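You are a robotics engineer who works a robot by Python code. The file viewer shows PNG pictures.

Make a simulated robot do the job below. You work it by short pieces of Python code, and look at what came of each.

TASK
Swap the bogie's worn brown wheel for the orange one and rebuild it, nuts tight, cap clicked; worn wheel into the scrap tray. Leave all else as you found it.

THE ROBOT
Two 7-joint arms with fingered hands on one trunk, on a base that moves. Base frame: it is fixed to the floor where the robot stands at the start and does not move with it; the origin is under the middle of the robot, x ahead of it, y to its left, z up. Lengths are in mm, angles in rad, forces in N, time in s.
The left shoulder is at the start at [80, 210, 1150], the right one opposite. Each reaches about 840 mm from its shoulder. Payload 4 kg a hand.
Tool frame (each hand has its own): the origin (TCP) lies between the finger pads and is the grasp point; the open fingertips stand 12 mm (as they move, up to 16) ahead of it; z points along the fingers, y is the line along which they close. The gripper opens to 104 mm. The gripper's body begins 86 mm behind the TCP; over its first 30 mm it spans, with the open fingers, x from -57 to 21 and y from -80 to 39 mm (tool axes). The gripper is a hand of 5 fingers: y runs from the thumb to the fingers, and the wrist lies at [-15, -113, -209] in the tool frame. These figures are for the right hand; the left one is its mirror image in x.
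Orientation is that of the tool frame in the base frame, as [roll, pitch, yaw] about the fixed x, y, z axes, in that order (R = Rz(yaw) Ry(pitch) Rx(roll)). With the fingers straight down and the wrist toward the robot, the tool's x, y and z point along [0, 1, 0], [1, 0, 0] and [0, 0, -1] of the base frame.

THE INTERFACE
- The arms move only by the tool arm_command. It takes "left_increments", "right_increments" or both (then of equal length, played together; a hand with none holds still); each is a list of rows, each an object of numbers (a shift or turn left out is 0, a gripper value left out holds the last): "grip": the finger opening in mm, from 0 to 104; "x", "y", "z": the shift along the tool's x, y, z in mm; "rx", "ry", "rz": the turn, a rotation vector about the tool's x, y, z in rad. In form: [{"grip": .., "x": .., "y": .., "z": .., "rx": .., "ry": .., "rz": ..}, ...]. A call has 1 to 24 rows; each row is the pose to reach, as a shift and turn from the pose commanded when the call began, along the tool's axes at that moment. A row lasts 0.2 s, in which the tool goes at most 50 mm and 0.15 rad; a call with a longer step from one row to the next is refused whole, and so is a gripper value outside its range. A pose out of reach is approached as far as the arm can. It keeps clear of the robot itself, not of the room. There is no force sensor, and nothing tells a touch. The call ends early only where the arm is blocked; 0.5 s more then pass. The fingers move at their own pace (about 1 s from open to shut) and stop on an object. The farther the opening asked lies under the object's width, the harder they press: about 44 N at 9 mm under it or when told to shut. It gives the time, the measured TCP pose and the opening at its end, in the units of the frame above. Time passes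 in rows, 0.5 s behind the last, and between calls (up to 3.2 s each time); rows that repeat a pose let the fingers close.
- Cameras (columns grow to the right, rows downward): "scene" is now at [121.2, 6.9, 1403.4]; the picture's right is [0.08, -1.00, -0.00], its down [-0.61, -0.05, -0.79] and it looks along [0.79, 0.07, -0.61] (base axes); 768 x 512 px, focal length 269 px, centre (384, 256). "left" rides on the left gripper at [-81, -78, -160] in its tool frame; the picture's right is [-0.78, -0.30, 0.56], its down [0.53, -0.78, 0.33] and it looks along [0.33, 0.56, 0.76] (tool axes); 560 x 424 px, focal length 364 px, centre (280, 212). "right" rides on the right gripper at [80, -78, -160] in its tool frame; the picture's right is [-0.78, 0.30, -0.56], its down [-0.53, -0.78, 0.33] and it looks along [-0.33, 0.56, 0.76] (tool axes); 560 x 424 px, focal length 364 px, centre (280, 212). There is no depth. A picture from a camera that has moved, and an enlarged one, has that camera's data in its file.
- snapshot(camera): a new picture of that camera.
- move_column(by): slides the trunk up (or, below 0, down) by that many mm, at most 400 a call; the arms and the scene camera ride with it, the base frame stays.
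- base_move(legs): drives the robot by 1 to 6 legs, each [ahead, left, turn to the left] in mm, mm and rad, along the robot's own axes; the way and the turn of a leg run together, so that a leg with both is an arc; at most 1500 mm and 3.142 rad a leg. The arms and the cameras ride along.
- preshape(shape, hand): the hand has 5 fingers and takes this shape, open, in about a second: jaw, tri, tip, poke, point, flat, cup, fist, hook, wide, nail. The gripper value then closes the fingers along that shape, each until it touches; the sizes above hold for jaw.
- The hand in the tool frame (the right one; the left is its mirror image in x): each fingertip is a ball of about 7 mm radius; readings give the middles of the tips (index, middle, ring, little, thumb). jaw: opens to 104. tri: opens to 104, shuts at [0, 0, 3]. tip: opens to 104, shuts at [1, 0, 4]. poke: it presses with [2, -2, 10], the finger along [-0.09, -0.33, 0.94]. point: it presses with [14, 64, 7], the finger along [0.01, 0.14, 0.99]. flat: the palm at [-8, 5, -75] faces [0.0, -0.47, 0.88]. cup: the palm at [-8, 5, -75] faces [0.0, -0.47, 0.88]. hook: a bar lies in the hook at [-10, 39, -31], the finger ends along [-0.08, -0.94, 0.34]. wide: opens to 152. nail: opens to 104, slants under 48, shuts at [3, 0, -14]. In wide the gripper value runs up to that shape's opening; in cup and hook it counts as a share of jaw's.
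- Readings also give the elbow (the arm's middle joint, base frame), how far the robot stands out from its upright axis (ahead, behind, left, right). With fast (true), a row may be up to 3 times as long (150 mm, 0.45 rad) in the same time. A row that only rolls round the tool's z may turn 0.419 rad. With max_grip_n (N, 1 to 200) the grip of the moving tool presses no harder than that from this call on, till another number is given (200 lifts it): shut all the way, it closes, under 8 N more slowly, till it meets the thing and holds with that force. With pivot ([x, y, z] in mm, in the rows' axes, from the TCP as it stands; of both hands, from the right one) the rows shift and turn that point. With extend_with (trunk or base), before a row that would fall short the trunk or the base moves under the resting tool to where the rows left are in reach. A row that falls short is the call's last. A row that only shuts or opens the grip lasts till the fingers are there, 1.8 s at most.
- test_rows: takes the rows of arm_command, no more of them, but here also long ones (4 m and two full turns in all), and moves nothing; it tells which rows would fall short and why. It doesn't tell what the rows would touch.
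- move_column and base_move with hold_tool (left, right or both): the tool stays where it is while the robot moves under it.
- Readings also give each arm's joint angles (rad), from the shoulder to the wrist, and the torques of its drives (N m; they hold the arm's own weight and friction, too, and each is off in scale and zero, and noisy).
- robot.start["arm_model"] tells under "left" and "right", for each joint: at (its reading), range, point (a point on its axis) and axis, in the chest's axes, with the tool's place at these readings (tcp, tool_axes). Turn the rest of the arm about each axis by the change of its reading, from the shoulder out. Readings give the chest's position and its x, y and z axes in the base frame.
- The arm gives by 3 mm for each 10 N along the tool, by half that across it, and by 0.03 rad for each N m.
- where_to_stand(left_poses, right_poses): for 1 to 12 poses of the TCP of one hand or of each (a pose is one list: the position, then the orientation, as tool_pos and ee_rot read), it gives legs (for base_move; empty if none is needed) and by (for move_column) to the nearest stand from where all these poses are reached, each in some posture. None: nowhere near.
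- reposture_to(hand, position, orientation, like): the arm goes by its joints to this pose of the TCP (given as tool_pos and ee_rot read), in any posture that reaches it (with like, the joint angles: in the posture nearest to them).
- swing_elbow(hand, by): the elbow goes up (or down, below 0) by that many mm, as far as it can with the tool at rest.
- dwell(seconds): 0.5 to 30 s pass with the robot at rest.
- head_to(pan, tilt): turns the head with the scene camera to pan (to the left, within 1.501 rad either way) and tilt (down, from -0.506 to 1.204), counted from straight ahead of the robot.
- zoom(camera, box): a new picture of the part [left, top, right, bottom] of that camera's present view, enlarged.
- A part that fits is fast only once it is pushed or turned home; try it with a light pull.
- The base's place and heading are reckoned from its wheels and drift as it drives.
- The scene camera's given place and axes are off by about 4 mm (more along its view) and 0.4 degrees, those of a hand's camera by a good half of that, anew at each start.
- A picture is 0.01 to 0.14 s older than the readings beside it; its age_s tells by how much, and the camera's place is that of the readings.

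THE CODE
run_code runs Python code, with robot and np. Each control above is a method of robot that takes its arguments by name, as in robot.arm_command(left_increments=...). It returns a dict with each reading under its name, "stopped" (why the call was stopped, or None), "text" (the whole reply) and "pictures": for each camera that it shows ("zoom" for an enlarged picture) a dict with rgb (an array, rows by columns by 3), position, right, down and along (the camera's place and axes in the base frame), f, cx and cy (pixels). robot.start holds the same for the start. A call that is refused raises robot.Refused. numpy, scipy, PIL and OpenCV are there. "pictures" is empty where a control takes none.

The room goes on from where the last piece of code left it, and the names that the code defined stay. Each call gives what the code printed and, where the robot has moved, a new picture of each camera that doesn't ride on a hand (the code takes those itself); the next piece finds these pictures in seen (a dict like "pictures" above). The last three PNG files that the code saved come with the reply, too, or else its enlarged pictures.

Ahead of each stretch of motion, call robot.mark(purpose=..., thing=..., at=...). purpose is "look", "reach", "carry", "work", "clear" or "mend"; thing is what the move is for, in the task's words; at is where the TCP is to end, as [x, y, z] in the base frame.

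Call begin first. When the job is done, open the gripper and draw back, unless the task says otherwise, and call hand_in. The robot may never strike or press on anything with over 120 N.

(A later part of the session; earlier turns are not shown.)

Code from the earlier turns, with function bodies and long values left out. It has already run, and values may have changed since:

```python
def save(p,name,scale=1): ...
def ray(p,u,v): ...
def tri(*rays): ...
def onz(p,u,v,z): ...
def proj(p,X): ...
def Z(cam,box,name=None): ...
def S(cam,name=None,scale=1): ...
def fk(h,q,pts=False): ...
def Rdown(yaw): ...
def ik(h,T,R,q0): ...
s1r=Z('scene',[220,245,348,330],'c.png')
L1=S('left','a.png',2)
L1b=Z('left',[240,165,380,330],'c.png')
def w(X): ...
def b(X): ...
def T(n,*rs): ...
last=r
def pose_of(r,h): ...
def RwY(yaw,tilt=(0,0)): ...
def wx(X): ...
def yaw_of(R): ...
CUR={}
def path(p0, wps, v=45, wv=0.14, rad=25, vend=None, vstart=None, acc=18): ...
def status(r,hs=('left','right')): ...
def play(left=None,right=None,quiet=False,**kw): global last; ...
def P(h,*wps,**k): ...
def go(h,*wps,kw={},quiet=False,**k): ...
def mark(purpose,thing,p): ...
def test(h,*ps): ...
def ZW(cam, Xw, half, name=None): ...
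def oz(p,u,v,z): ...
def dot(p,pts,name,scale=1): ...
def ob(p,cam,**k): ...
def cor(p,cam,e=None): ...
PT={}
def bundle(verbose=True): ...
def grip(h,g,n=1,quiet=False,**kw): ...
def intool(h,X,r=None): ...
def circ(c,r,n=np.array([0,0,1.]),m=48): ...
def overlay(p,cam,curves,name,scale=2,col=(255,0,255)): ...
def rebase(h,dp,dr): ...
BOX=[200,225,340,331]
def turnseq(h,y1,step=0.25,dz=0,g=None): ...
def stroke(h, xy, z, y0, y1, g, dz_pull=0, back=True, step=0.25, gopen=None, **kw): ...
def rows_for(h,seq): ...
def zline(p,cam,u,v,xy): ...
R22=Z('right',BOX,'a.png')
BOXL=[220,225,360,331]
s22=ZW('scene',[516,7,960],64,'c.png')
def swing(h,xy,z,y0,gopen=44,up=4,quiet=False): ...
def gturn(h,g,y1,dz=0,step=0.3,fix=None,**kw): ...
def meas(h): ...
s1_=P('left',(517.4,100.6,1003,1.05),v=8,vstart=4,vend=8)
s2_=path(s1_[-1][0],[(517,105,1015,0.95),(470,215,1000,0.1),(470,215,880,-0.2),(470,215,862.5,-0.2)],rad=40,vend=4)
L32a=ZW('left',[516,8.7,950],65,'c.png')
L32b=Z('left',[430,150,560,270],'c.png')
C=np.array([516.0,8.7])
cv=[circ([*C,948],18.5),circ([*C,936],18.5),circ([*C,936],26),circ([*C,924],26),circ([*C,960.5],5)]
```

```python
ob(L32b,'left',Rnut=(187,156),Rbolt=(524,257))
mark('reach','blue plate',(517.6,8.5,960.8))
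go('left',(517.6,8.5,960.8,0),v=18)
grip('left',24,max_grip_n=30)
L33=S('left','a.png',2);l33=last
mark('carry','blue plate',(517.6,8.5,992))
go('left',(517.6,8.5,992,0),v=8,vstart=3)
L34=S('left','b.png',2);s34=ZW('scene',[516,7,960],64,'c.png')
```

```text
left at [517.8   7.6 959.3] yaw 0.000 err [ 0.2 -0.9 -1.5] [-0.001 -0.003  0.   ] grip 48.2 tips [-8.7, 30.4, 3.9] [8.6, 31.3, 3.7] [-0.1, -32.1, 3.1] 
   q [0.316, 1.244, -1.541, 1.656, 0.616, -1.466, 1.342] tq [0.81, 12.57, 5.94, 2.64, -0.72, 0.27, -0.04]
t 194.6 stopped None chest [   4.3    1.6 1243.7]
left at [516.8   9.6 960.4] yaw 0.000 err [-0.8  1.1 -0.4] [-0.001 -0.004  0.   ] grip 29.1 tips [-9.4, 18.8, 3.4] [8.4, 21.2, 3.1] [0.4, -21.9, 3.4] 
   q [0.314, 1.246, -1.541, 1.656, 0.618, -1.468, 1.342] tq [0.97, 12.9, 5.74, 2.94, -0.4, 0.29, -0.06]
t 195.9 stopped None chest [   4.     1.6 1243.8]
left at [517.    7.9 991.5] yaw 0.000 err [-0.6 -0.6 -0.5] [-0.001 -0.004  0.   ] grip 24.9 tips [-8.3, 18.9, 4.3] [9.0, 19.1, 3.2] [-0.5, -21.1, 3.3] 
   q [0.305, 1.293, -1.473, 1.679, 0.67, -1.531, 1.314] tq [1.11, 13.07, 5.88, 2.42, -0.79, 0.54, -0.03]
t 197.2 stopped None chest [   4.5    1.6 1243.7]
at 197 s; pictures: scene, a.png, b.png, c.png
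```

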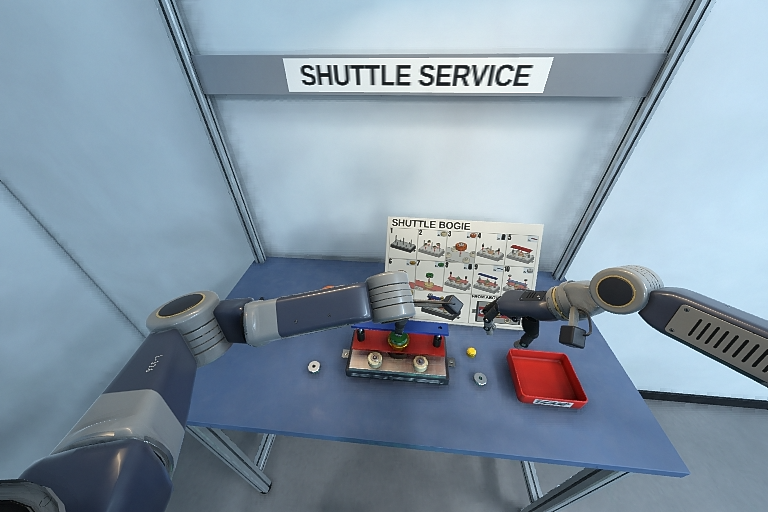

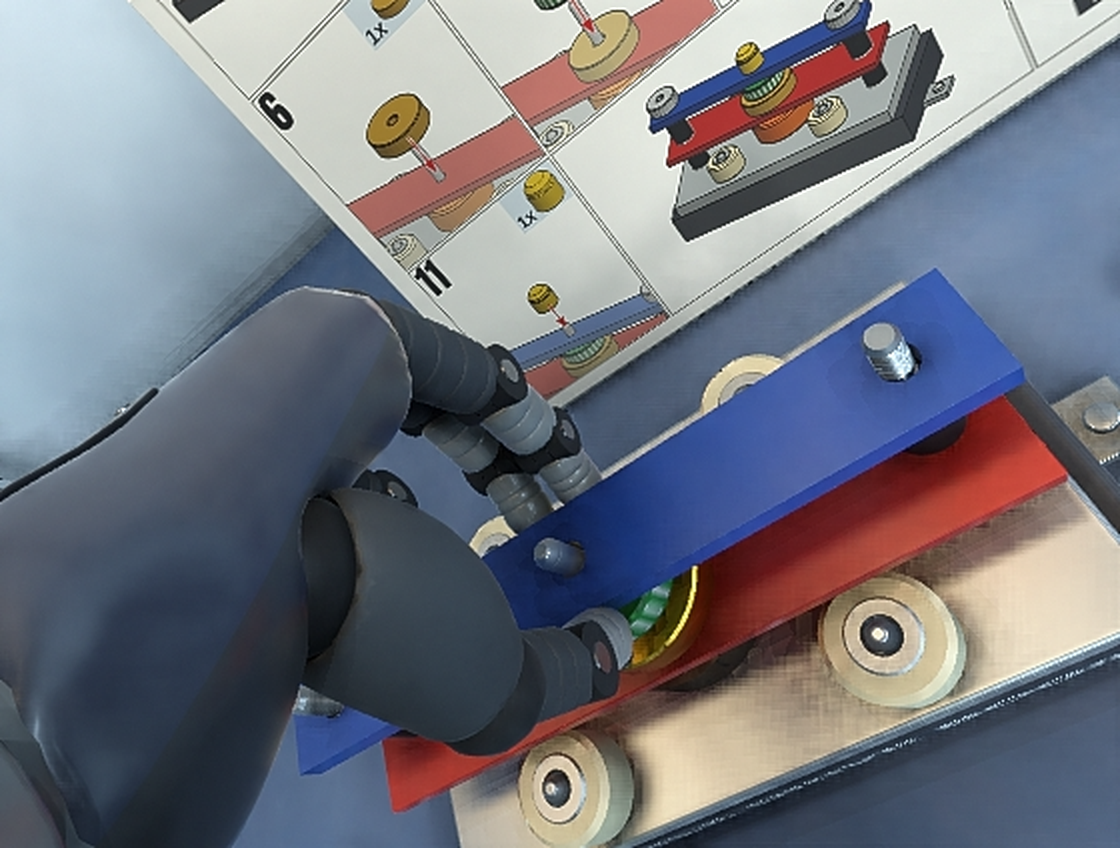

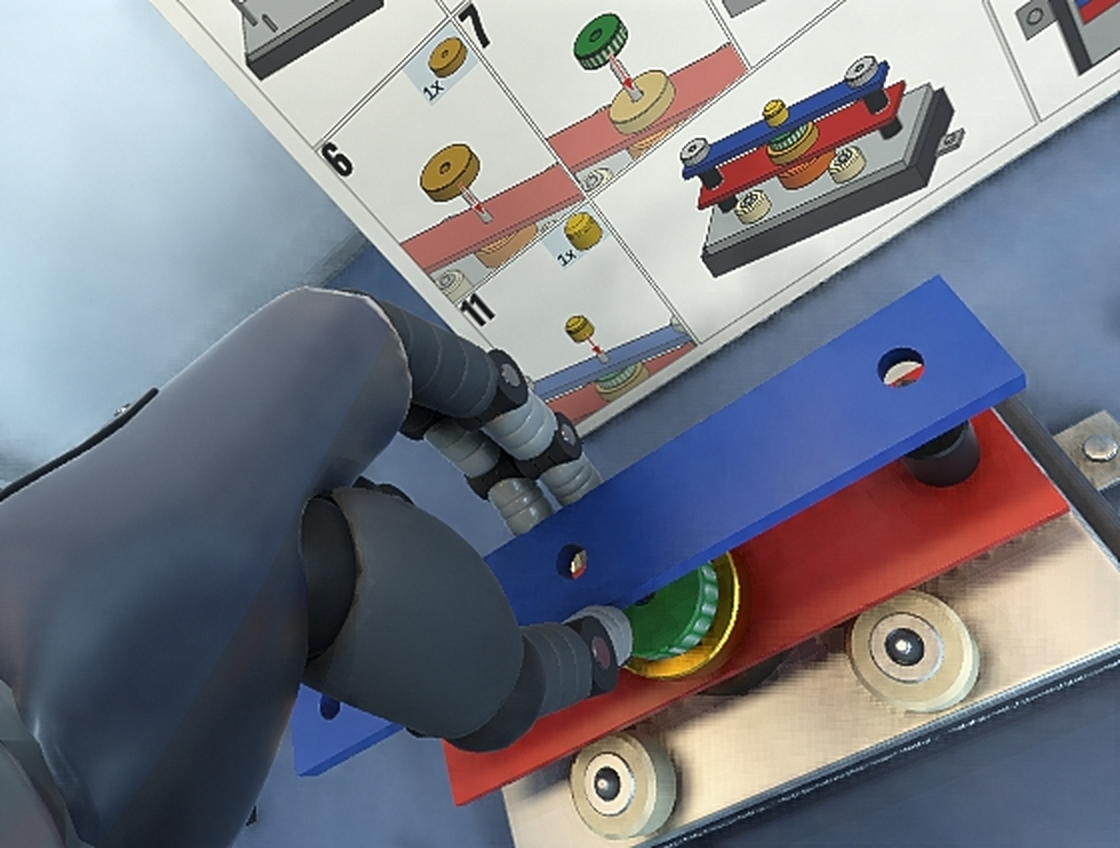

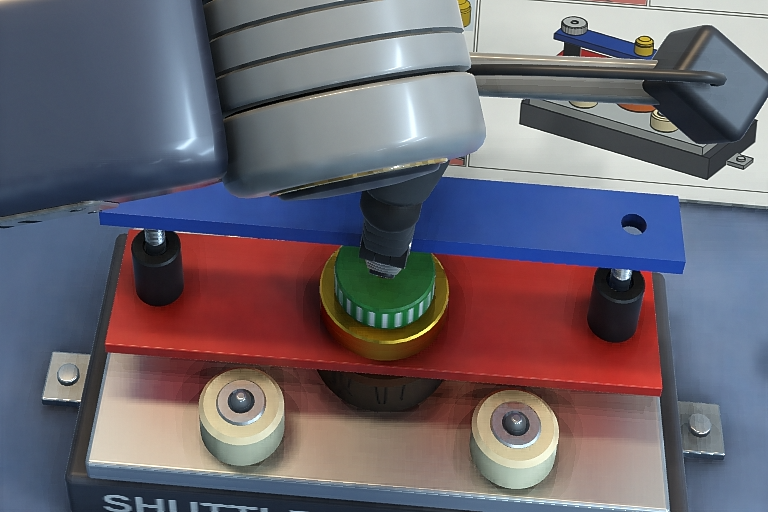

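```python
q=cor(s1r,'scene')
for z in (863,):
    print([oz(q,u,v,z) for u,v in [(435,197),(322,419),(202,183),(54,400)]])
    print([oz(q,u,v,854) for u,v in [(413,313),(112,293)]])
q=cor(L1b,'left');print(oz(q,168,244,863), oz(cor(L1,'left'),445/2,806/2,863))
print('orange',oz(cor(s1r,'scene'),630,148,874),oz(cor(L1b,'left'),279.5,93.5,874))
test('left',(520,300,1000,0),(660,385,960,0),(660,385,870,0))
```

```text
[array([685.34, 331.78, 863.  ]), array([545.68, 330.67, 863.  ]), array([685.91, 451.52, 863.  ]), array([546.26, 450.26, 863.  ])]
[array([616.73, 319.39, 854.  ]), array([617.59, 465.22, 854.  ])]
[684.05 331.7  863.  ] [547.84 450.77 863.  ]
orange [717.08 240.45 874.  ] [715.15 240.72 874.  ]
every row is in reach
left fingertips at the last pose, as now bent (base frame): [[1050.0, 394.0, 865.0], [1048.0, 411.0, 866.0], [1023.0, 423.0, 934.0], [1020.0, 435.0, 939.0], [1010.0, 396.0, 866.0]]
at 197 s; pictures: scene
```

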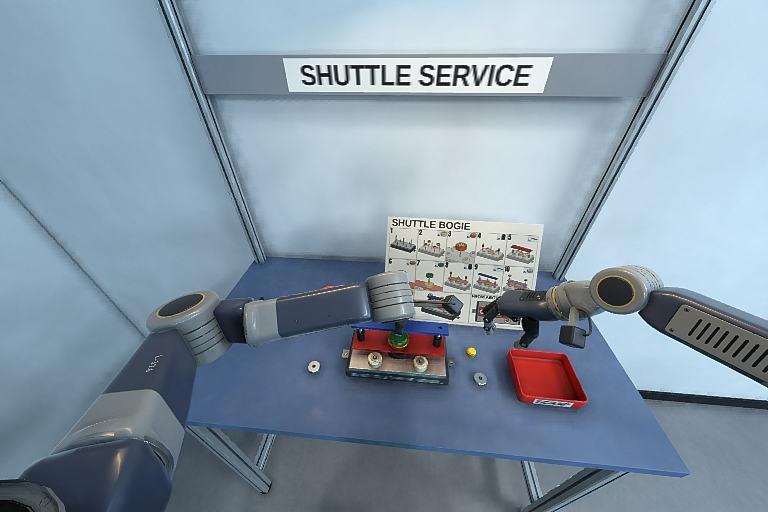

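```python
test('right',(516,-84,1000,0.2),(516,-84,947,0.2),(516,-84,1007,0.2),(390,-175,1000,0.2),(390,-175,874,0.2))
mark('carry','blue plate',(663,391,873))
sl=P('left',(530,60,1005,0),(663,391,965,0),(663,391,874,0),rad=45,v=42,vend=4)
sr=[(CUR['right'].copy(),None)]*4+P('right',(516.2,-84.6,1015,0.25,38),(516.2,-84.6,990,0.2),rad=30)
play(left=sl,right=sr)
L35=S('left','a.png',2);s35=ZW('scene',[663,391,865],55,'b.png');R35=ZW('right',[516,-84,960],60,'c.png')
```

```text
every row is in reach
right fingertips at the last pose, as now bent (base frame): [[877.0, -178.0, 870.0], [884.0, -194.0, 870.0], [856.0, -222.0, 929.0], [859.0, -232.0, 936.0], [827.0, -206.0, 871.0]]
left at [662.2 391.3 872.6] yaw 0.000 err [-0.8  0.3 -1.4] [-0.003 -0.004  0.   ] grip 24.2 tips [-9.1, 17.7, 4.3] [9.0, 19.1, 3.2] [0.3, -21.8, 3.0] 
   q [0.852, 1.157, -1.415, 0.874, 1.138, -0.77, 0.03] tq [0.77, 17.63, 5.66, 4.14, 0.09, 0.98, -0.04]
right at [516.  -84.6 989.4] yaw 0.200 err [-0.2  0.  -0.6] [ 0.001 -0.004  0.   ] grip 38.4 tips [9.1, 26.3, 4.1] [-9.1, 26.4, 4.2] [0.8, -26.8, 3.1] 
   q [0.63, 1.655, -1.805, 1.826, 0.96, -1.025, 1.239] tq [0.0, 15.44, 5.44, 0.15, -1.13, 0.18, -0.11]
t 201.3 stopped None chest [   7.2    2.8 1244. ]
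at 201 s; pictures: scene, a.png, b.png, c.png
```

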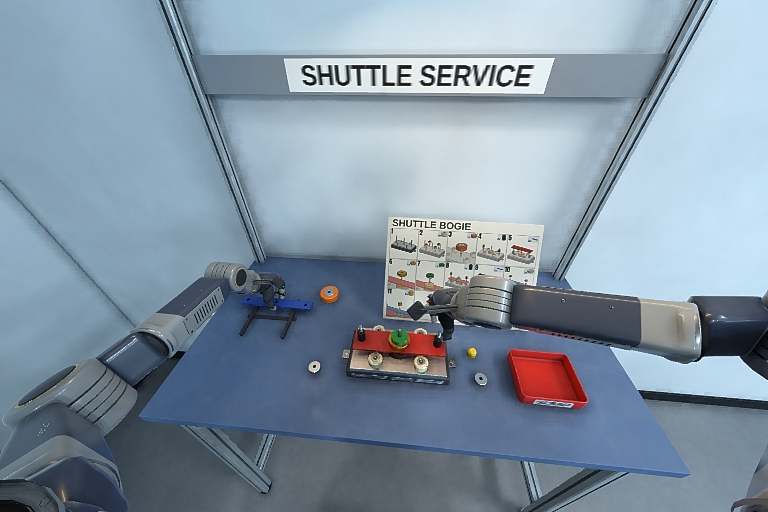

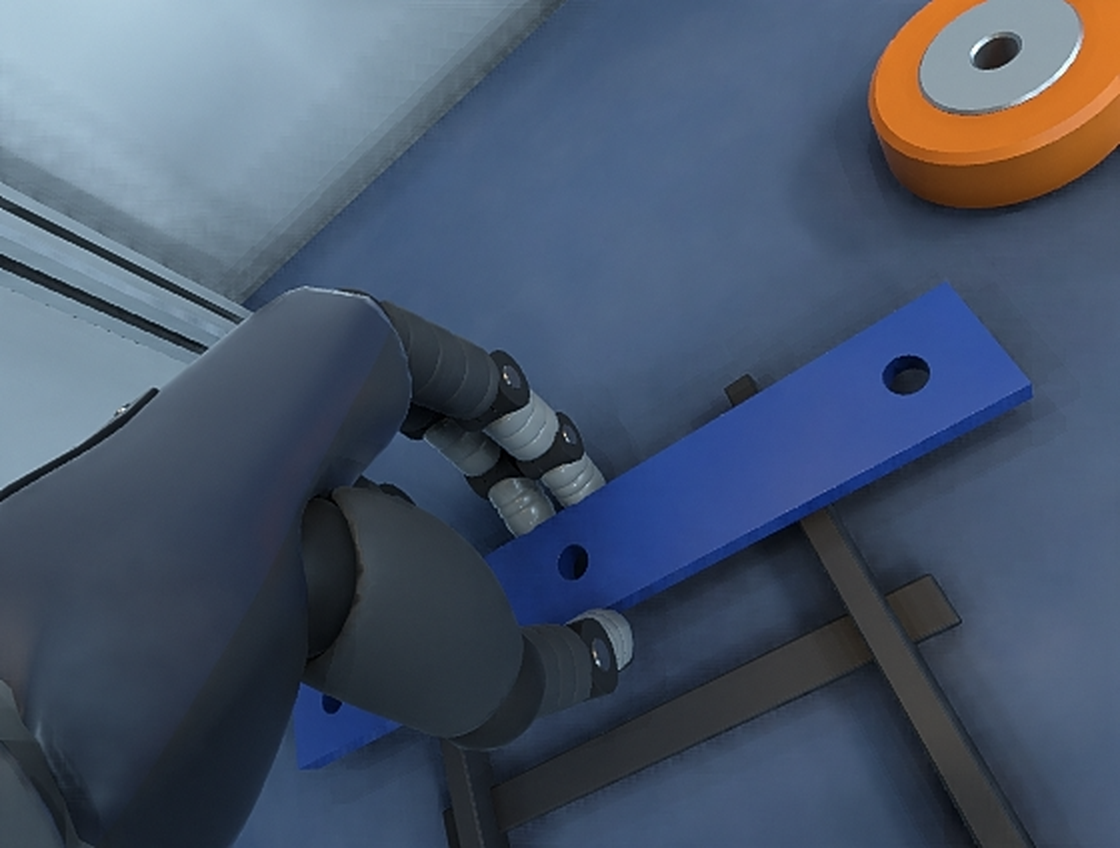

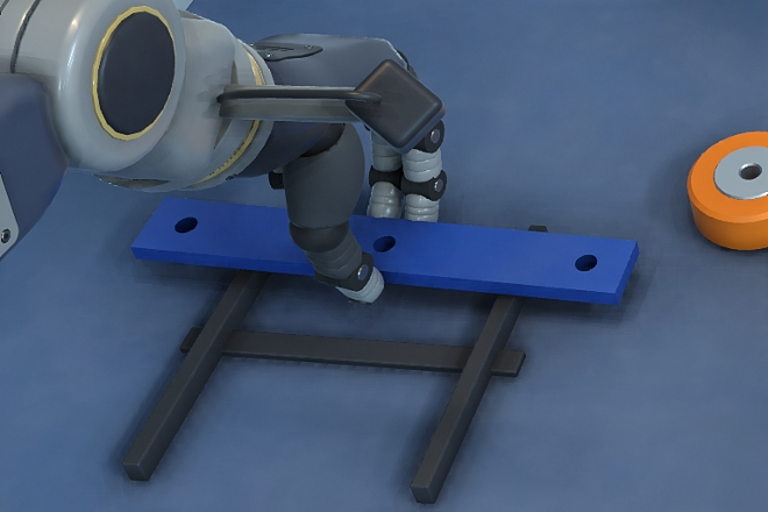

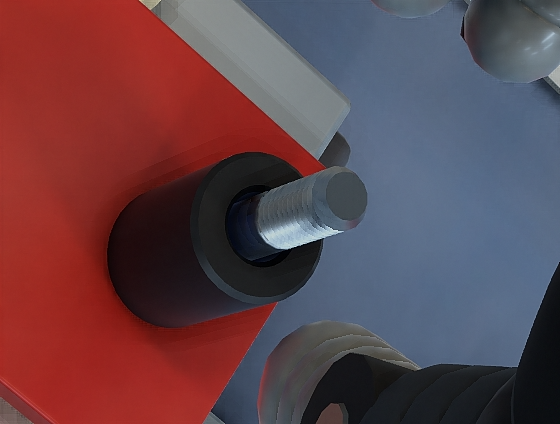

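```python
ob(L35,'left',railR=(736/2,380/2),orange=(996/2,50/2),xbarFR=(961/2,621/2))
ob(s35,'scene',railR=(539,227),orange=(750,171),xbarFR=(518,371))
ob(s1r,'scene',railR=(435,197));ob(L1b,'left',railR=(168,244))
ob(R35,'right',Rnut=(346,195))
bundle(False);print({k:PT[k].round(1) for k in ('railR','orange','xbarFR','Rnut','Lnut','Cpost')})
X=oz(cor(R35,'right'),258,226,952.5);print(X,intool('right',X))
```

```text
cost 85.6614651184434
{'railR': array([686. , 331.7, 862.8]), 'orange': array([715.9, 239.8, 875.5]), 'xbarFR': array([611.5, 317.2, 855.1]), 'Rnut': array([516. , -83.7, 974.4]), 'Lnut': array([516.3, 101. , 975.2]), 'Cpost': array([516.5,   8.7, 972.6])}
[515.6  -83.38 952.5 ] [ 1.25 -0.31 36.9 ]
at 201 s; pictures: none, as the robot has not moved
```

```python
mark('carry','blue plate',(663,391,871.5))
play(left=P('left',(663,391,871.5,0),v=3),right=P('right',(516.0,-83.8,948,0.2),v=18))
grip('left',46,quiet=True)
L36=S('left','a.png',2);l36=last
mark('reach','right spacer',CUR['right'])
grip('right',13,max_grip_n=10)
R36=Z('right',BOX,'b.png');r36=last
```

```text
left at [661.2 392.  871. ] yaw 0.000 err [-1.8  1.  -0.5] [-0.003 -0.003  0.   ] grip 25.5 tips [-8.7, 19.1, 4.2] [9.0, 19.1, 3.2] [0.7, -23.1, 3.4] 
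   q [0.85, 1.148, -1.415, 0.867, 1.136, -0.761, 0.024] tq [1.01, 17.17, 5.25, 4.34, 0.17, 1.09, -0.14]
right at [516.1 -82.9 948. ] yaw 0.200 err [0.1 0.9 0. ] [ 0.001 -0.004  0.   ] grip 38.4 tips [9.1, 26.3, 4.1] [-9.1, 26.4, 4.2] [0.8, -26.8, 3.1] 
   q [0.613, 1.552, -1.892, 1.791, 0.817, -0.983, 1.295] tq [0.46, 15.8, 5.18, 1.05, -1.09, 0.14, -0.06]
t 202.4 stopped None chest [   5.6    3.7 1246.1]
right at [515.7 -82.6 947.6] yaw 0.200 err [-0.3  1.2 -0.4] [-0.001 -0.004  0.   ] grip 14.7 tips [8.2, 13.5, 4.0] [-8.1, 12.3, 2.9] [1.2, -14.0, 2.2] 
   q [0.611, 1.55, -1.892, 1.789, 0.815, -0.983, 1.297] tq [-0.25, 15.47, 5.7, 0.56, -1.3, 0.26, -0.05]
t 205.3 stopped None chest [   5.1    3.4 1246.1]
at 205 s; pictures: scene, a.png, b.png
```

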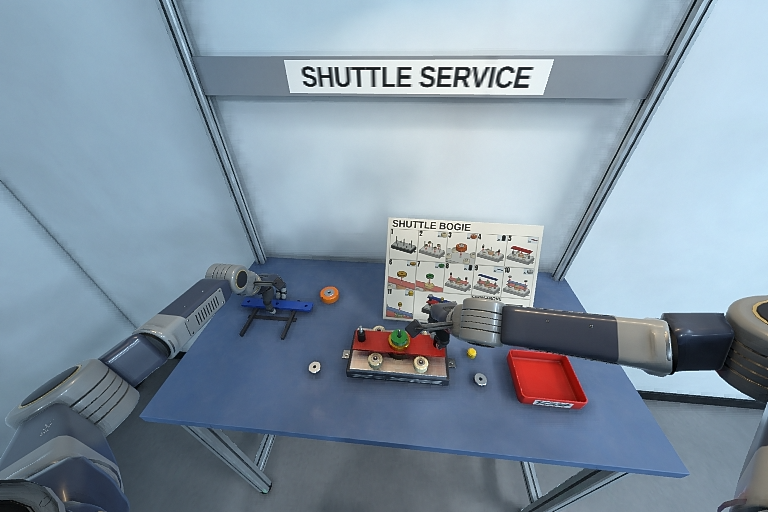

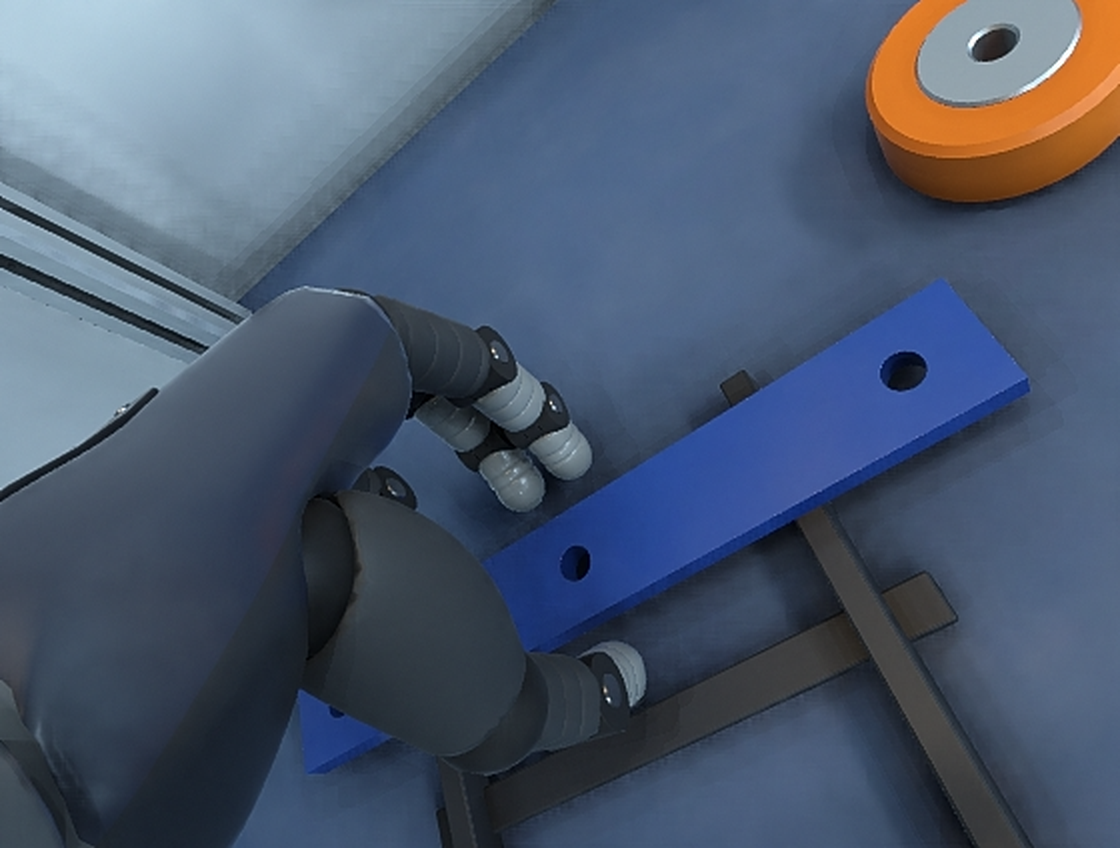

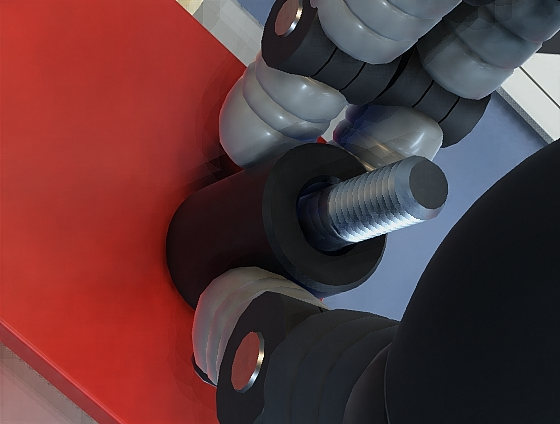

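```python
mark('carry','right spacer',(392,-178,875))
play(right=P('right',(516.0,-84.3,1009,0.2),v=14,vstart=4),left=P('left',(663,391,930,0),(600,300,1010,-0.1,38),v=35,rad=30))
R37=Z('right',BOX,'b.png')
```

```text
left at [ 598.5  301.3 1011.4] yaw -0.096 err [-1.5  1.3  1.4] [-0.005 -0.001  0.004] grip 37.3 tips [-8.2, 25.7, 4.1] [8.8, 25.8, 3.2] [0.6, -27.5, 2.6] 
   q [1.0, 1.34, -1.396, 1.47, 1.103, -1.101, 0.37] tq [0.81, 14.23, 6.35, 2.82, -0.01, 0.83, -0.08]
right at [ 514.6  -83.6 1009.9] yaw 0.200 err [-1.4  0.7  0.9] [ 0.001 -0.004  0.   ] grip 14.7 tips [8.9, 13.2, 2.4] [-9.2, 13.5, 4.4] [-0.7, -14.3, 2.2] 
   q [0.635, 1.705, -1.768, 1.836, 1.025, -1.04, 1.22] tq [-0.1, 14.82, 5.42, -0.14, -1.17, 0.23, -0.06]
t 207.2 stopped None chest [   5.3    5.  1243.9]
at 207 s; pictures: scene, b.png
```

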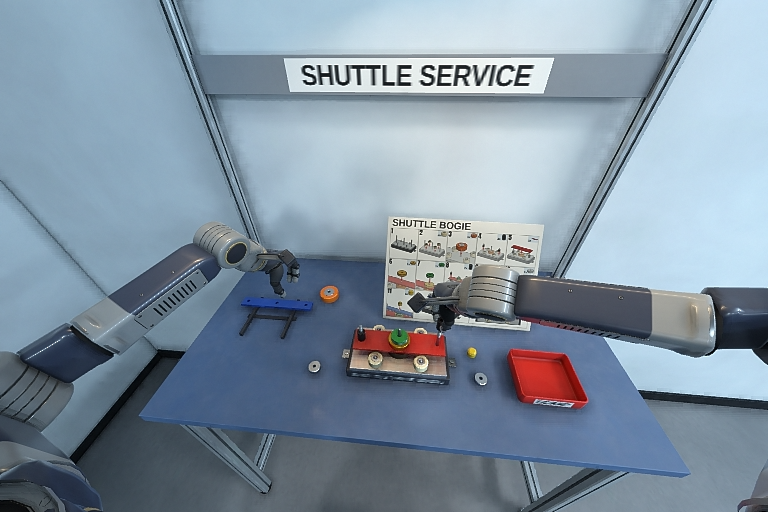

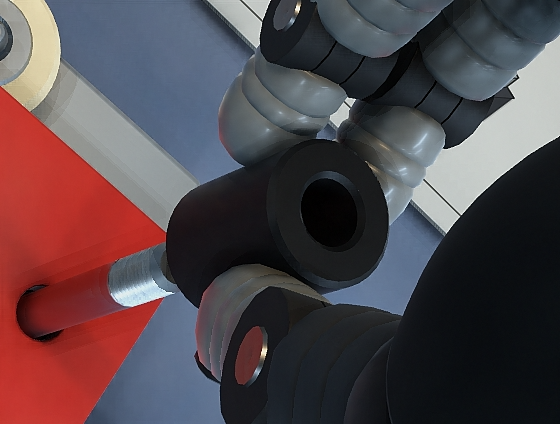

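```python
play(right=P('right',(392,-178,1009,0.2),(392,-178,874.2,0.2),rad=45,v=40,vend=4),left=P('left',(517.2,100.7,1015,-0.2),(517.2,100.7,990,-0.2),v=35,rad=25))
R38=Z('right',BOX,'a.png');L38=ZW('left',[516,101,960],60,'b.png')
```

```text
left at [516.4 102.4 989.1] yaw -0.200 err [-0.8  1.7 -0.9] [ 0.002 -0.002  0.   ] grip 37.5 tips [-8.2, 25.7, 4.1] [8.8, 25.8, 3.2] [0.6, -27.5, 2.6] 
   q [0.702, 1.281, -1.518, 1.833, 0.784, -1.297, 0.948] tq [0.93, 11.19, 5.98, 2.97, -0.48, 0.57, -0.08]
right at [ 391.4 -177.2  874.8] yaw 0.200 err [-0.6  0.8  0.6] [ 0.001 -0.005  0.   ] grip 14.5 tips [8.0, 13.1, 4.1] [-8.8, 12.6, 3.0] [-0.7, -14.3, 2.2] 
   q [1.145, 1.337, -2.224, 2.136, 0.293, -0.918, 1.346] tq [0.02, 11.07, 3.93, 3.27, -1.06, 0.11, -0.06]
t 210.2 stopped None chest [   5.     2.  1244.1]
at 210 s; pictures: scene, a.png, b.png
```

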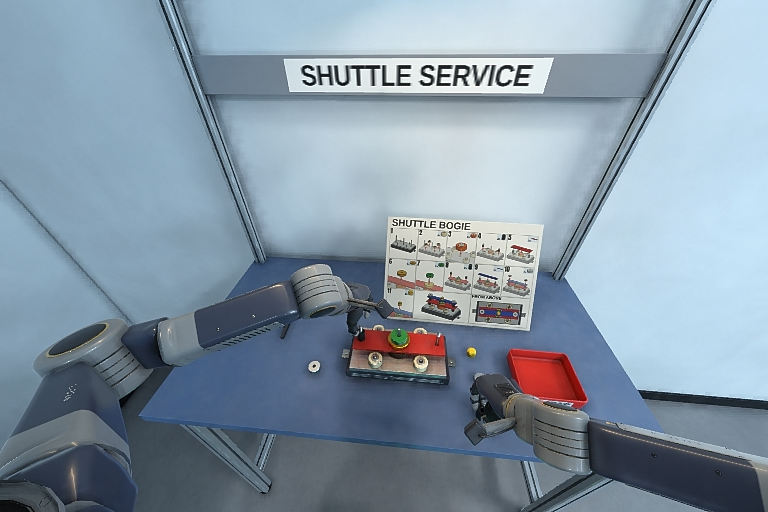

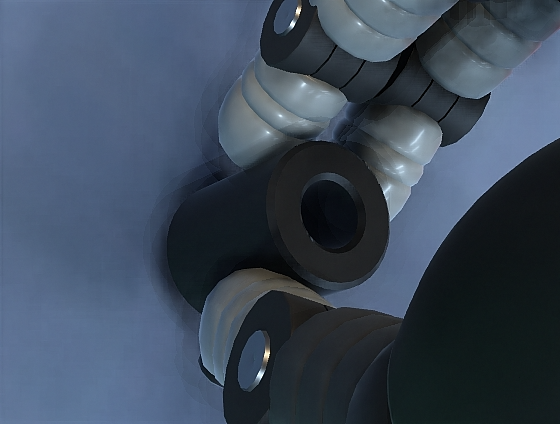

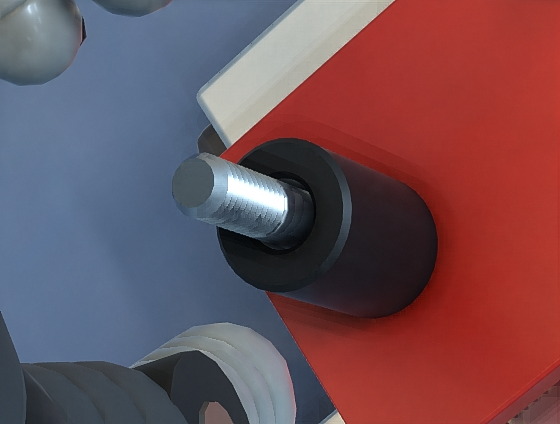

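```python
ob(L38,'left',Lnut=(193,181))
X=oz(cor(L38,'left'),281,211,952.5);print(X,intool('left',X))
mark('reach','left spacer',(517,99.8,948.7))
play(right=P('right',(392,-178,873.4,0.2),v=3),left=P('left',(517,99.8,948.7,-0.2),v=18))
play(right=[(CUR['right'].copy(),38)],left=[(CUR['left'].copy(),13)],max_grip_n=10)
R39=Z('right',BOX,'a.png');L39=Z('left',BOXL,'b.png');r39=last
```

```text
[518.5  102.04 952.5 ] [-0.04  2.05 36.6 ]
left at [515.7  99.8 949.5] yaw -0.200 err [-1.3  0.   0.8] [ 0.002 -0.002  0.   ] grip 37.5 tips [-8.2, 25.7, 4.1] [8.8, 25.8, 3.2] [0.6, -27.5, 2.6] 
   q [0.714, 1.203, -1.609, 1.798, 0.681, -1.218, 0.967] tq [0.69, 11.09, 6.15, 3.08, -0.58, 0.52, -0.01]
right at [ 391.4 -176.9  873.6] yaw 0.200 err [-0.6  1.1  0.2] [ 0.001 -0.005  0.   ] grip 14.1 tips [9.0, 11.8, 3.8] [-8.6, 12.6, 3.6] [0.7, -12.9, 1.5] 
   q [1.145, 1.332, -2.227, 2.131, 0.288, -0.916, 1.346] tq [0.17, 11.42, 3.81, 3.4, -1.01, 0.11, -0.08]
t 211.3 stopped None chest [   5.8    2.1 1243.7]
left at [515.8  99.5 949.5] yaw -0.200 err [-1.2 -0.3  0.8] [ 0.002 -0.002  0.   ] grip 15.9 tips [-8.8, 13.1, 5.0] [9.3, 13.4, 3.6] [-1.7, -14.1, 1.8] 
   q [0.712, 1.203, -1.609, 1.798, 0.679, -1.218, 0.967] tq [1.41, 11.46, 6.32, 2.82, -0.51, 0.62, -0.08]
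right at [ 391.5 -177.   873.6] yaw 0.200 err [-0.5  1.   0.2] [ 0.001 -0.005  0.   ] grip 36.6 tips [8.5, 24.8, 4.0] [-8.9, 24.7, 4.5] [-0.5, -26.7, 2.4] 
   q [1.145, 1.332, -2.227, 2.131, 0.288, -0.916, 1.346] tq [-0.03, 11.19, 3.8, 3.06, -1.02, 0.12, -0.08]
t 212.8 stopped None chest [   5.8    2.  1243.7]
at 213 s; pictures: scene, a.png, b.png
```

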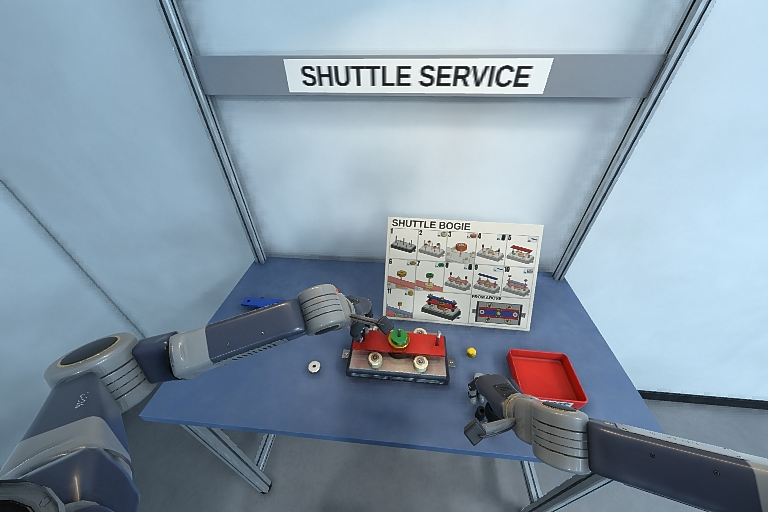

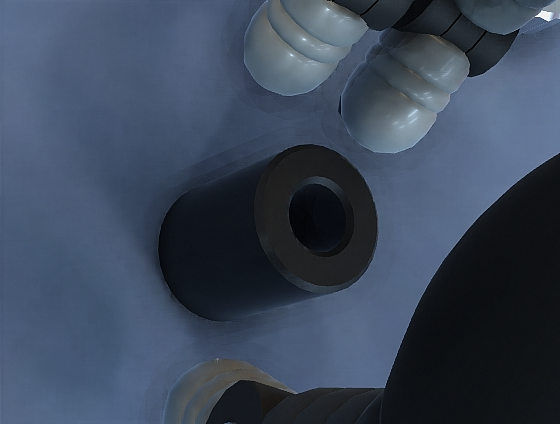

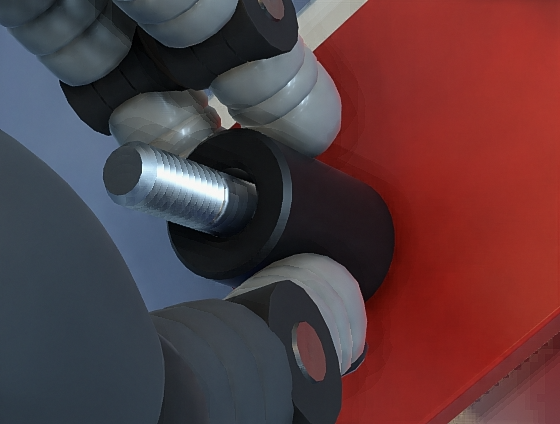

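```python
ob(R39,'right',spR=(321,216))
mark('carry','left spacer',(392,200,875))
play(left=P('left',(517,100.3,1011,-0.2),v=14,vstart=4),right=P('right',(392,-178,940,0.2),(420,-170,1010,0.2,70),v=35,rad=30))
L40=Z('left',BOXL,'a.png');s40=ZW('scene',[420,-178,865],50,'b.png')
test('right',(516,8.7,1010,0.1),(516,8.7,935,0.1),(516,8.7,1000,0.1),(380,-60,1000,0.1),(380,-60,861,0.1))
```

```text
left at [ 516.3  100.7 1011.6] yaw -0.200 err [-0.7  0.4  0.6] [ 0.002 -0.002  0.   ] grip 15.2 tips [-8.8, 13.1, 5.0] [9.3, 13.4, 3.6] [-0.1, -13.9, 1.8] 
   q [0.689, 1.333, -1.478, 1.841, 0.843, -1.328, 0.949] tq [0.95, 11.86, 5.97, 2.13, -0.53, 0.63, -0.1]
right at [ 419.4 -169.4 1011.6] yaw 0.200 err [-0.6  0.6  1.6] [ 0.001 -0.004  0.   ] grip 71.3 tips [9.6, 42.3, 3.9] [-7.8, 42.5, 4.2] [-0.2, -43.0, 3.0] 
   q [1.086, 1.738, -1.768, 2.238, 0.955, -0.988, 1.203] tq [0.24, 11.46, 3.81, 0.01, -1.22, 0.28, -0.1]
t 214.7 stopped None chest [   6.     2.1 1243.2]
every row is in reach
right fingertips at the last pose, as now bent (base frame): [[864.0, -64.0, 857.0], [869.0, -81.0, 857.0], [825.0, -110.0, 916.0], [827.0, -121.0, 923.0], [784.0, -95.0, 858.0]]
at 215 s; pictures: scene, a.png, b.png
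```

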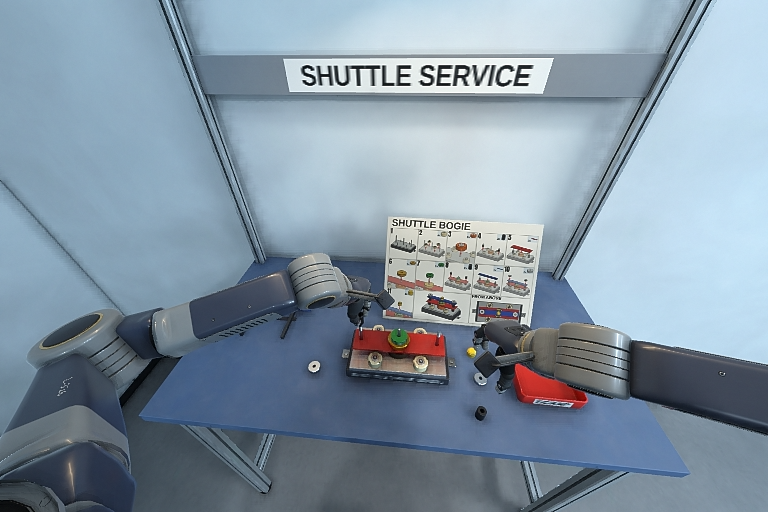

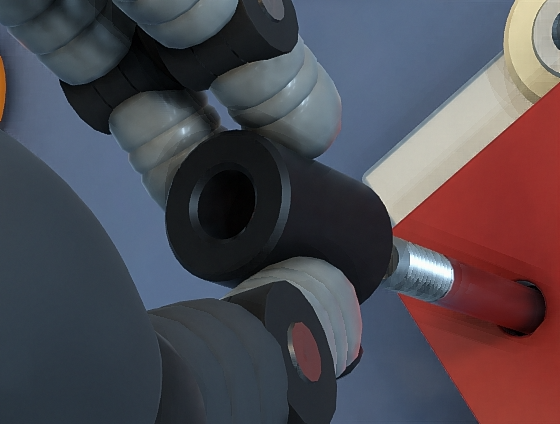

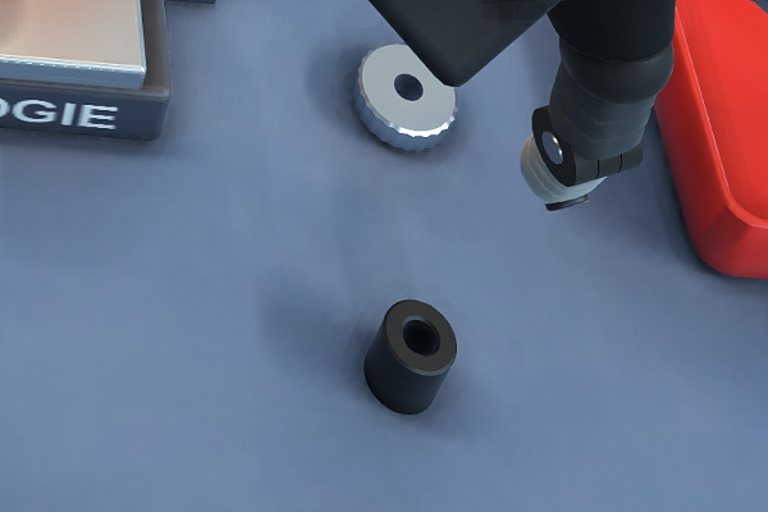

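```python
R40=ZW('right',[440,-185,870],70,'c.png');print(proj(cor(R40,'right'),b([392,-178,879])),proj(cor(R40,'right'),b([470,-194,864])))
ob(s40,'scene',spR=(421,336),nutRT=(408,87));ob(R22,'right',nutRT=(306,203))
bundle(False);print({k:PT[k].round(1) for k in ('spR','nutRT','capT')})
play(left=P('left',(392,200,1011,-0.2),(392,200,876,-0.2),rad=45,v=40,vend=4),right=[(CUR['right'].copy(),None)]*3+P('right',(516.4,8.2,1015,0.1),(516.4,8.2,990,0.1),v=35,rad=25))
L41=Z('left',BOXL,'a.png');R41=ZW('right',[516,8.7,945],65,'b.png')
```

```text
[141.54347646 384.71253902] [379.08780527 137.70399766]
cost 91.56523383600901
{'spR': array([ 395.1, -179.1,  873.2]), 'nutRT': array([ 472.5, -191.6,  866.4]), 'capT': array([ 536.6, -177.9,  881.9])}
left at [390.6 200.8 875.5] yaw -0.199 err [-1.4  0.8 -0.5] [-0.002  0.001  0.001] grip 14.9 tips [-7.8, 12.2, 2.8] [7.5, 11.8, 3.9] [-1.6, -14.2, 2.4] 
   q [1.45, 1.03, -2.087, 2.133, 0.389, -1.0, 0.815] tq [0.67, 7.25, 4.6, 5.9, -0.35, 0.68, -0.08]
right at [516.4   8.5 989.2] yaw 0.100 err [-0.   0.3 -0.8] [ 0.001 -0.002  0.   ] grip 71.3 tips [9.6, 42.3, 3.9] [-7.8, 42.5, 4.2] [-0.2, -43.0, 3.0] 
   q [0.288, 1.62, -1.775, 1.672, 0.937, -1.225, 1.464] tq [0.35, 16.47, 5.07, -0.03, -1.22, 0.01, -0.06]
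t 218.1 stopped None chest [   4.6    2.8 1243.4]
at 218 s; pictures: scene, c.png, a.png, b.png
```

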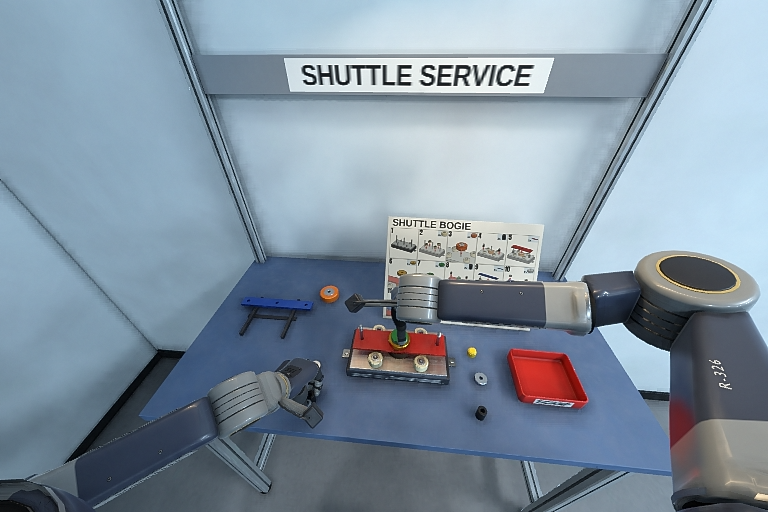

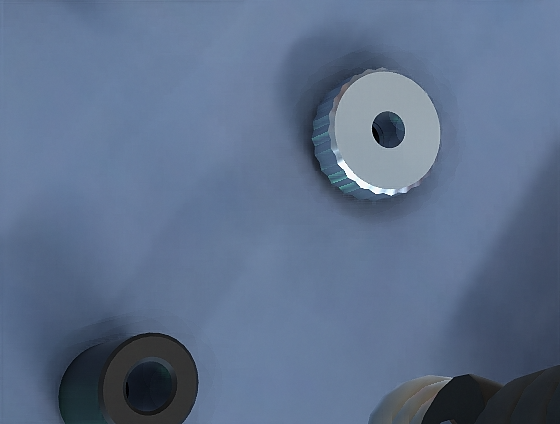

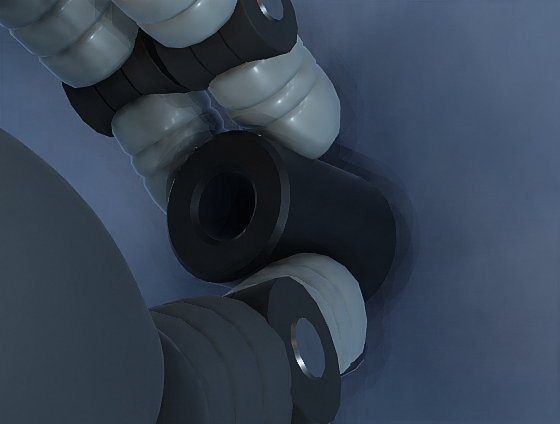

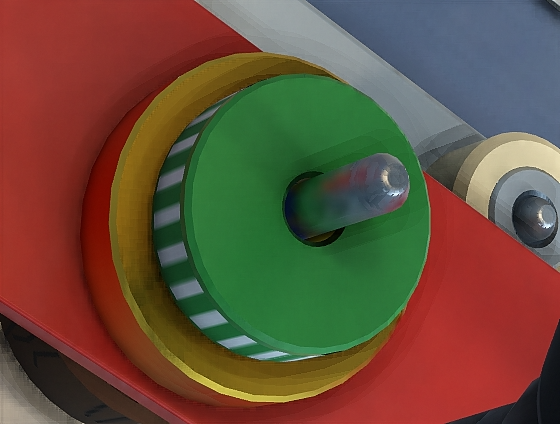

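```python
ob(R40,'right',spR=(150,385),nutRT=(388.5,129.5));ob(R41,'right',Cpost=(395,182))
bundle(False);print({k:PT[k].round(1) for k in ('spR','nutRT','capT','Cpost')})
mark('reach','brass and green discs',(516.4,8.2,935.5))
play(left=[(CUR['left'].copy(),38)],right=P('right',(516.4,8.2,935.8,0.1),v=18))
L42=Z('left',BOXL,'a.png');l42=last
BOXW=[170,195,370,346]
Rb=Z('right',BOXW,'c.png')
grip('right',44,max_grip_n=25)
R42=Z('right',BOXW,'b.png');r42=last
```

```text
cost 97.16637636169128
{'spR': array([ 395.2, -179.7,  872.8]), 'nutRT': array([ 476.4, -194.6,  859.4]), 'capT': array([ 536.1, -177.6,  882.6]), 'Cpost': array([516.3,   8.6, 973.2])}
left at [391.2 200.9 875.1] yaw -0.199 err [-0.8  0.9 -0.9] [-0.002 -0.001  0.001] grip 37.7 tips [-9.2, 24.9, 4.5] [8.2, 25.6, 4.4] [0.3, -26.1, 3.4] 
   q [1.454, 1.021, -2.1, 2.124, 0.377, -0.99, 0.815] tq [1.22, 8.21, 4.41, 5.33, -0.25, 0.61, -0.02]
right at [515.6   9.4 936.2] yaw 0.100 err [-0.8  1.2  0.4] [ 0.001 -0.001  0.   ] grip 71.3 tips [9.6, 42.3, 3.9] [-7.8, 42.5, 4.2] [-0.2, -43.0, 3.0] 
   q [0.264, 1.503, -1.873, 1.62, 0.798, -1.157, 1.527] tq [0.19, 17.44, 5.09, 0.67, -1.24, -0.07, -0.04]
t 219.4 stopped None chest [   5.4    2.7 1246.2]
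right at [515.7   9.  936.3] yaw 0.100 err [-0.7  0.8  0.5] [ 0.001 -0.002  0.   ] grip 44.7 tips [9.1, 29.0, 4.6] [-9.3, 28.0, 3.8] [0.2, -30.7, 2.6] 
   q [0.265, 1.503, -1.874, 1.621, 0.796, -1.159, 1.527] tq [0.01, 16.26, 4.95, 0.96, -1.22, 0.08, -0.04]
t 220.5 stopped None chest [   5.4    2.7 1246.1]
at 221 s; pictures: scene, a.png, c.png, b.png
```

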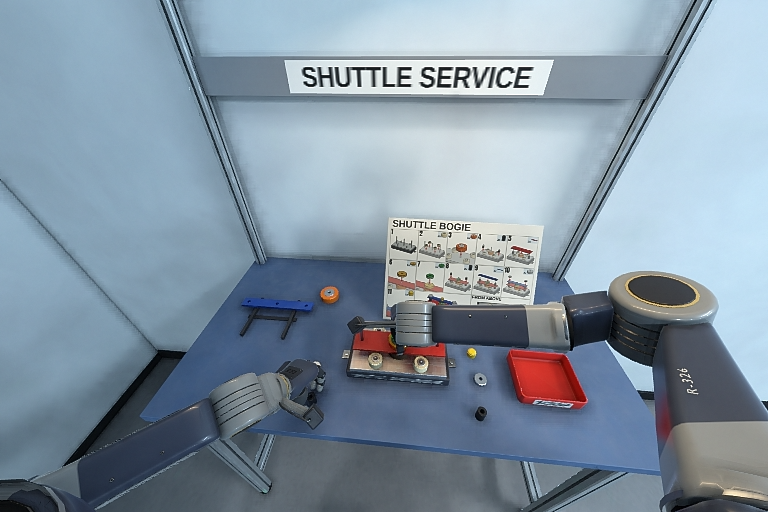

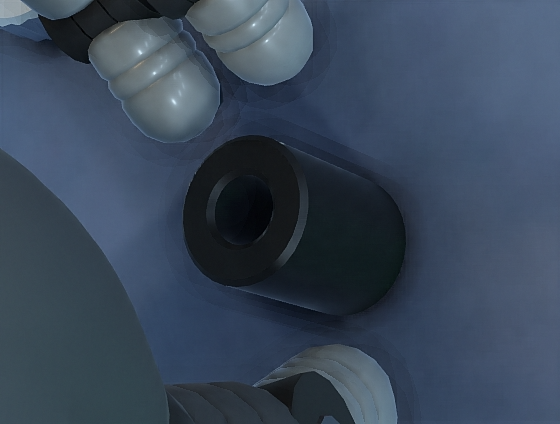

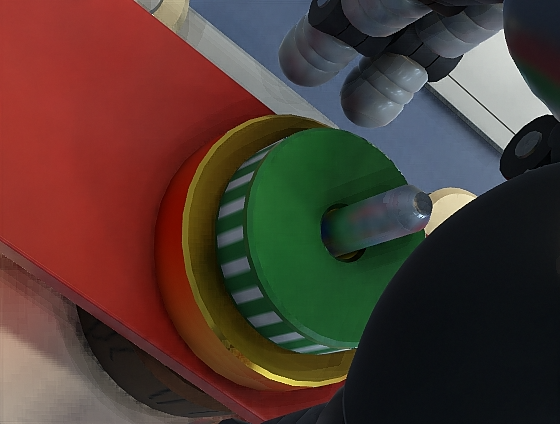

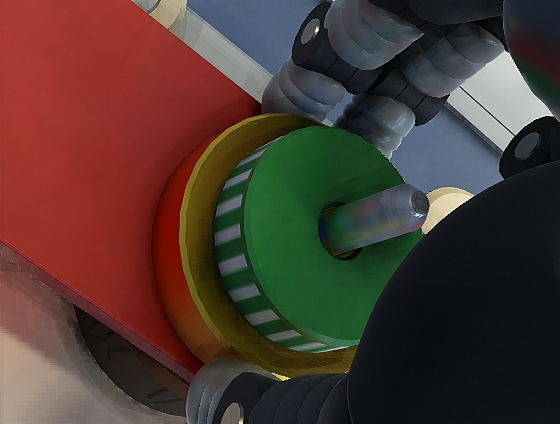

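```python
mark('carry','brass and green discs',(380,-60,861))
play(right=P('right',(516.4,8.0,996,0.1),v=10,vstart=3),left=P('left',(392,200,940,-0.2),(440,230,1010,-0.1,74),v=25,rad=30))
R43=Z('right',BOXW,'b.png');s43=ZW('scene',[516,7,960],64,'c.png')
```

```text
left at [ 438.2  231.3 1008.9] yaw -0.101 err [-1.8  1.3 -1.1] [-0.003 -0.002 -0.001] grip 71.8 tips [-9.2, 43.8, 3.9] [7.4, 43.2, 3.3] [0.8, -44.6, 3.0] 
   q [1.265, 1.295, -1.536, 2.161, 0.902, -1.283, 0.796] tq [1.0, 9.42, 5.06, 2.64, -0.44, 0.71, -0.06]
right at [516.9   7.  997. ] yaw 0.100 err [ 0.5 -1.   1. ] [ 0.001 -0.002  0.   ] grip 43.5 tips [9.1, 29.0, 4.6] [-9.3, 28.0, 3.8] [0.3, -30.3, 3.0] 
   q [0.291, 1.623, -1.756, 1.674, 0.944, -1.241, 1.45] tq [-0.07, 17.07, 4.94, -0.05, -1.14, -0.01, -0.16]
t 222.4 stopped None chest [   5.     3.  1243.8]
at 222 s; pictures: scene, b.png, c.png
```

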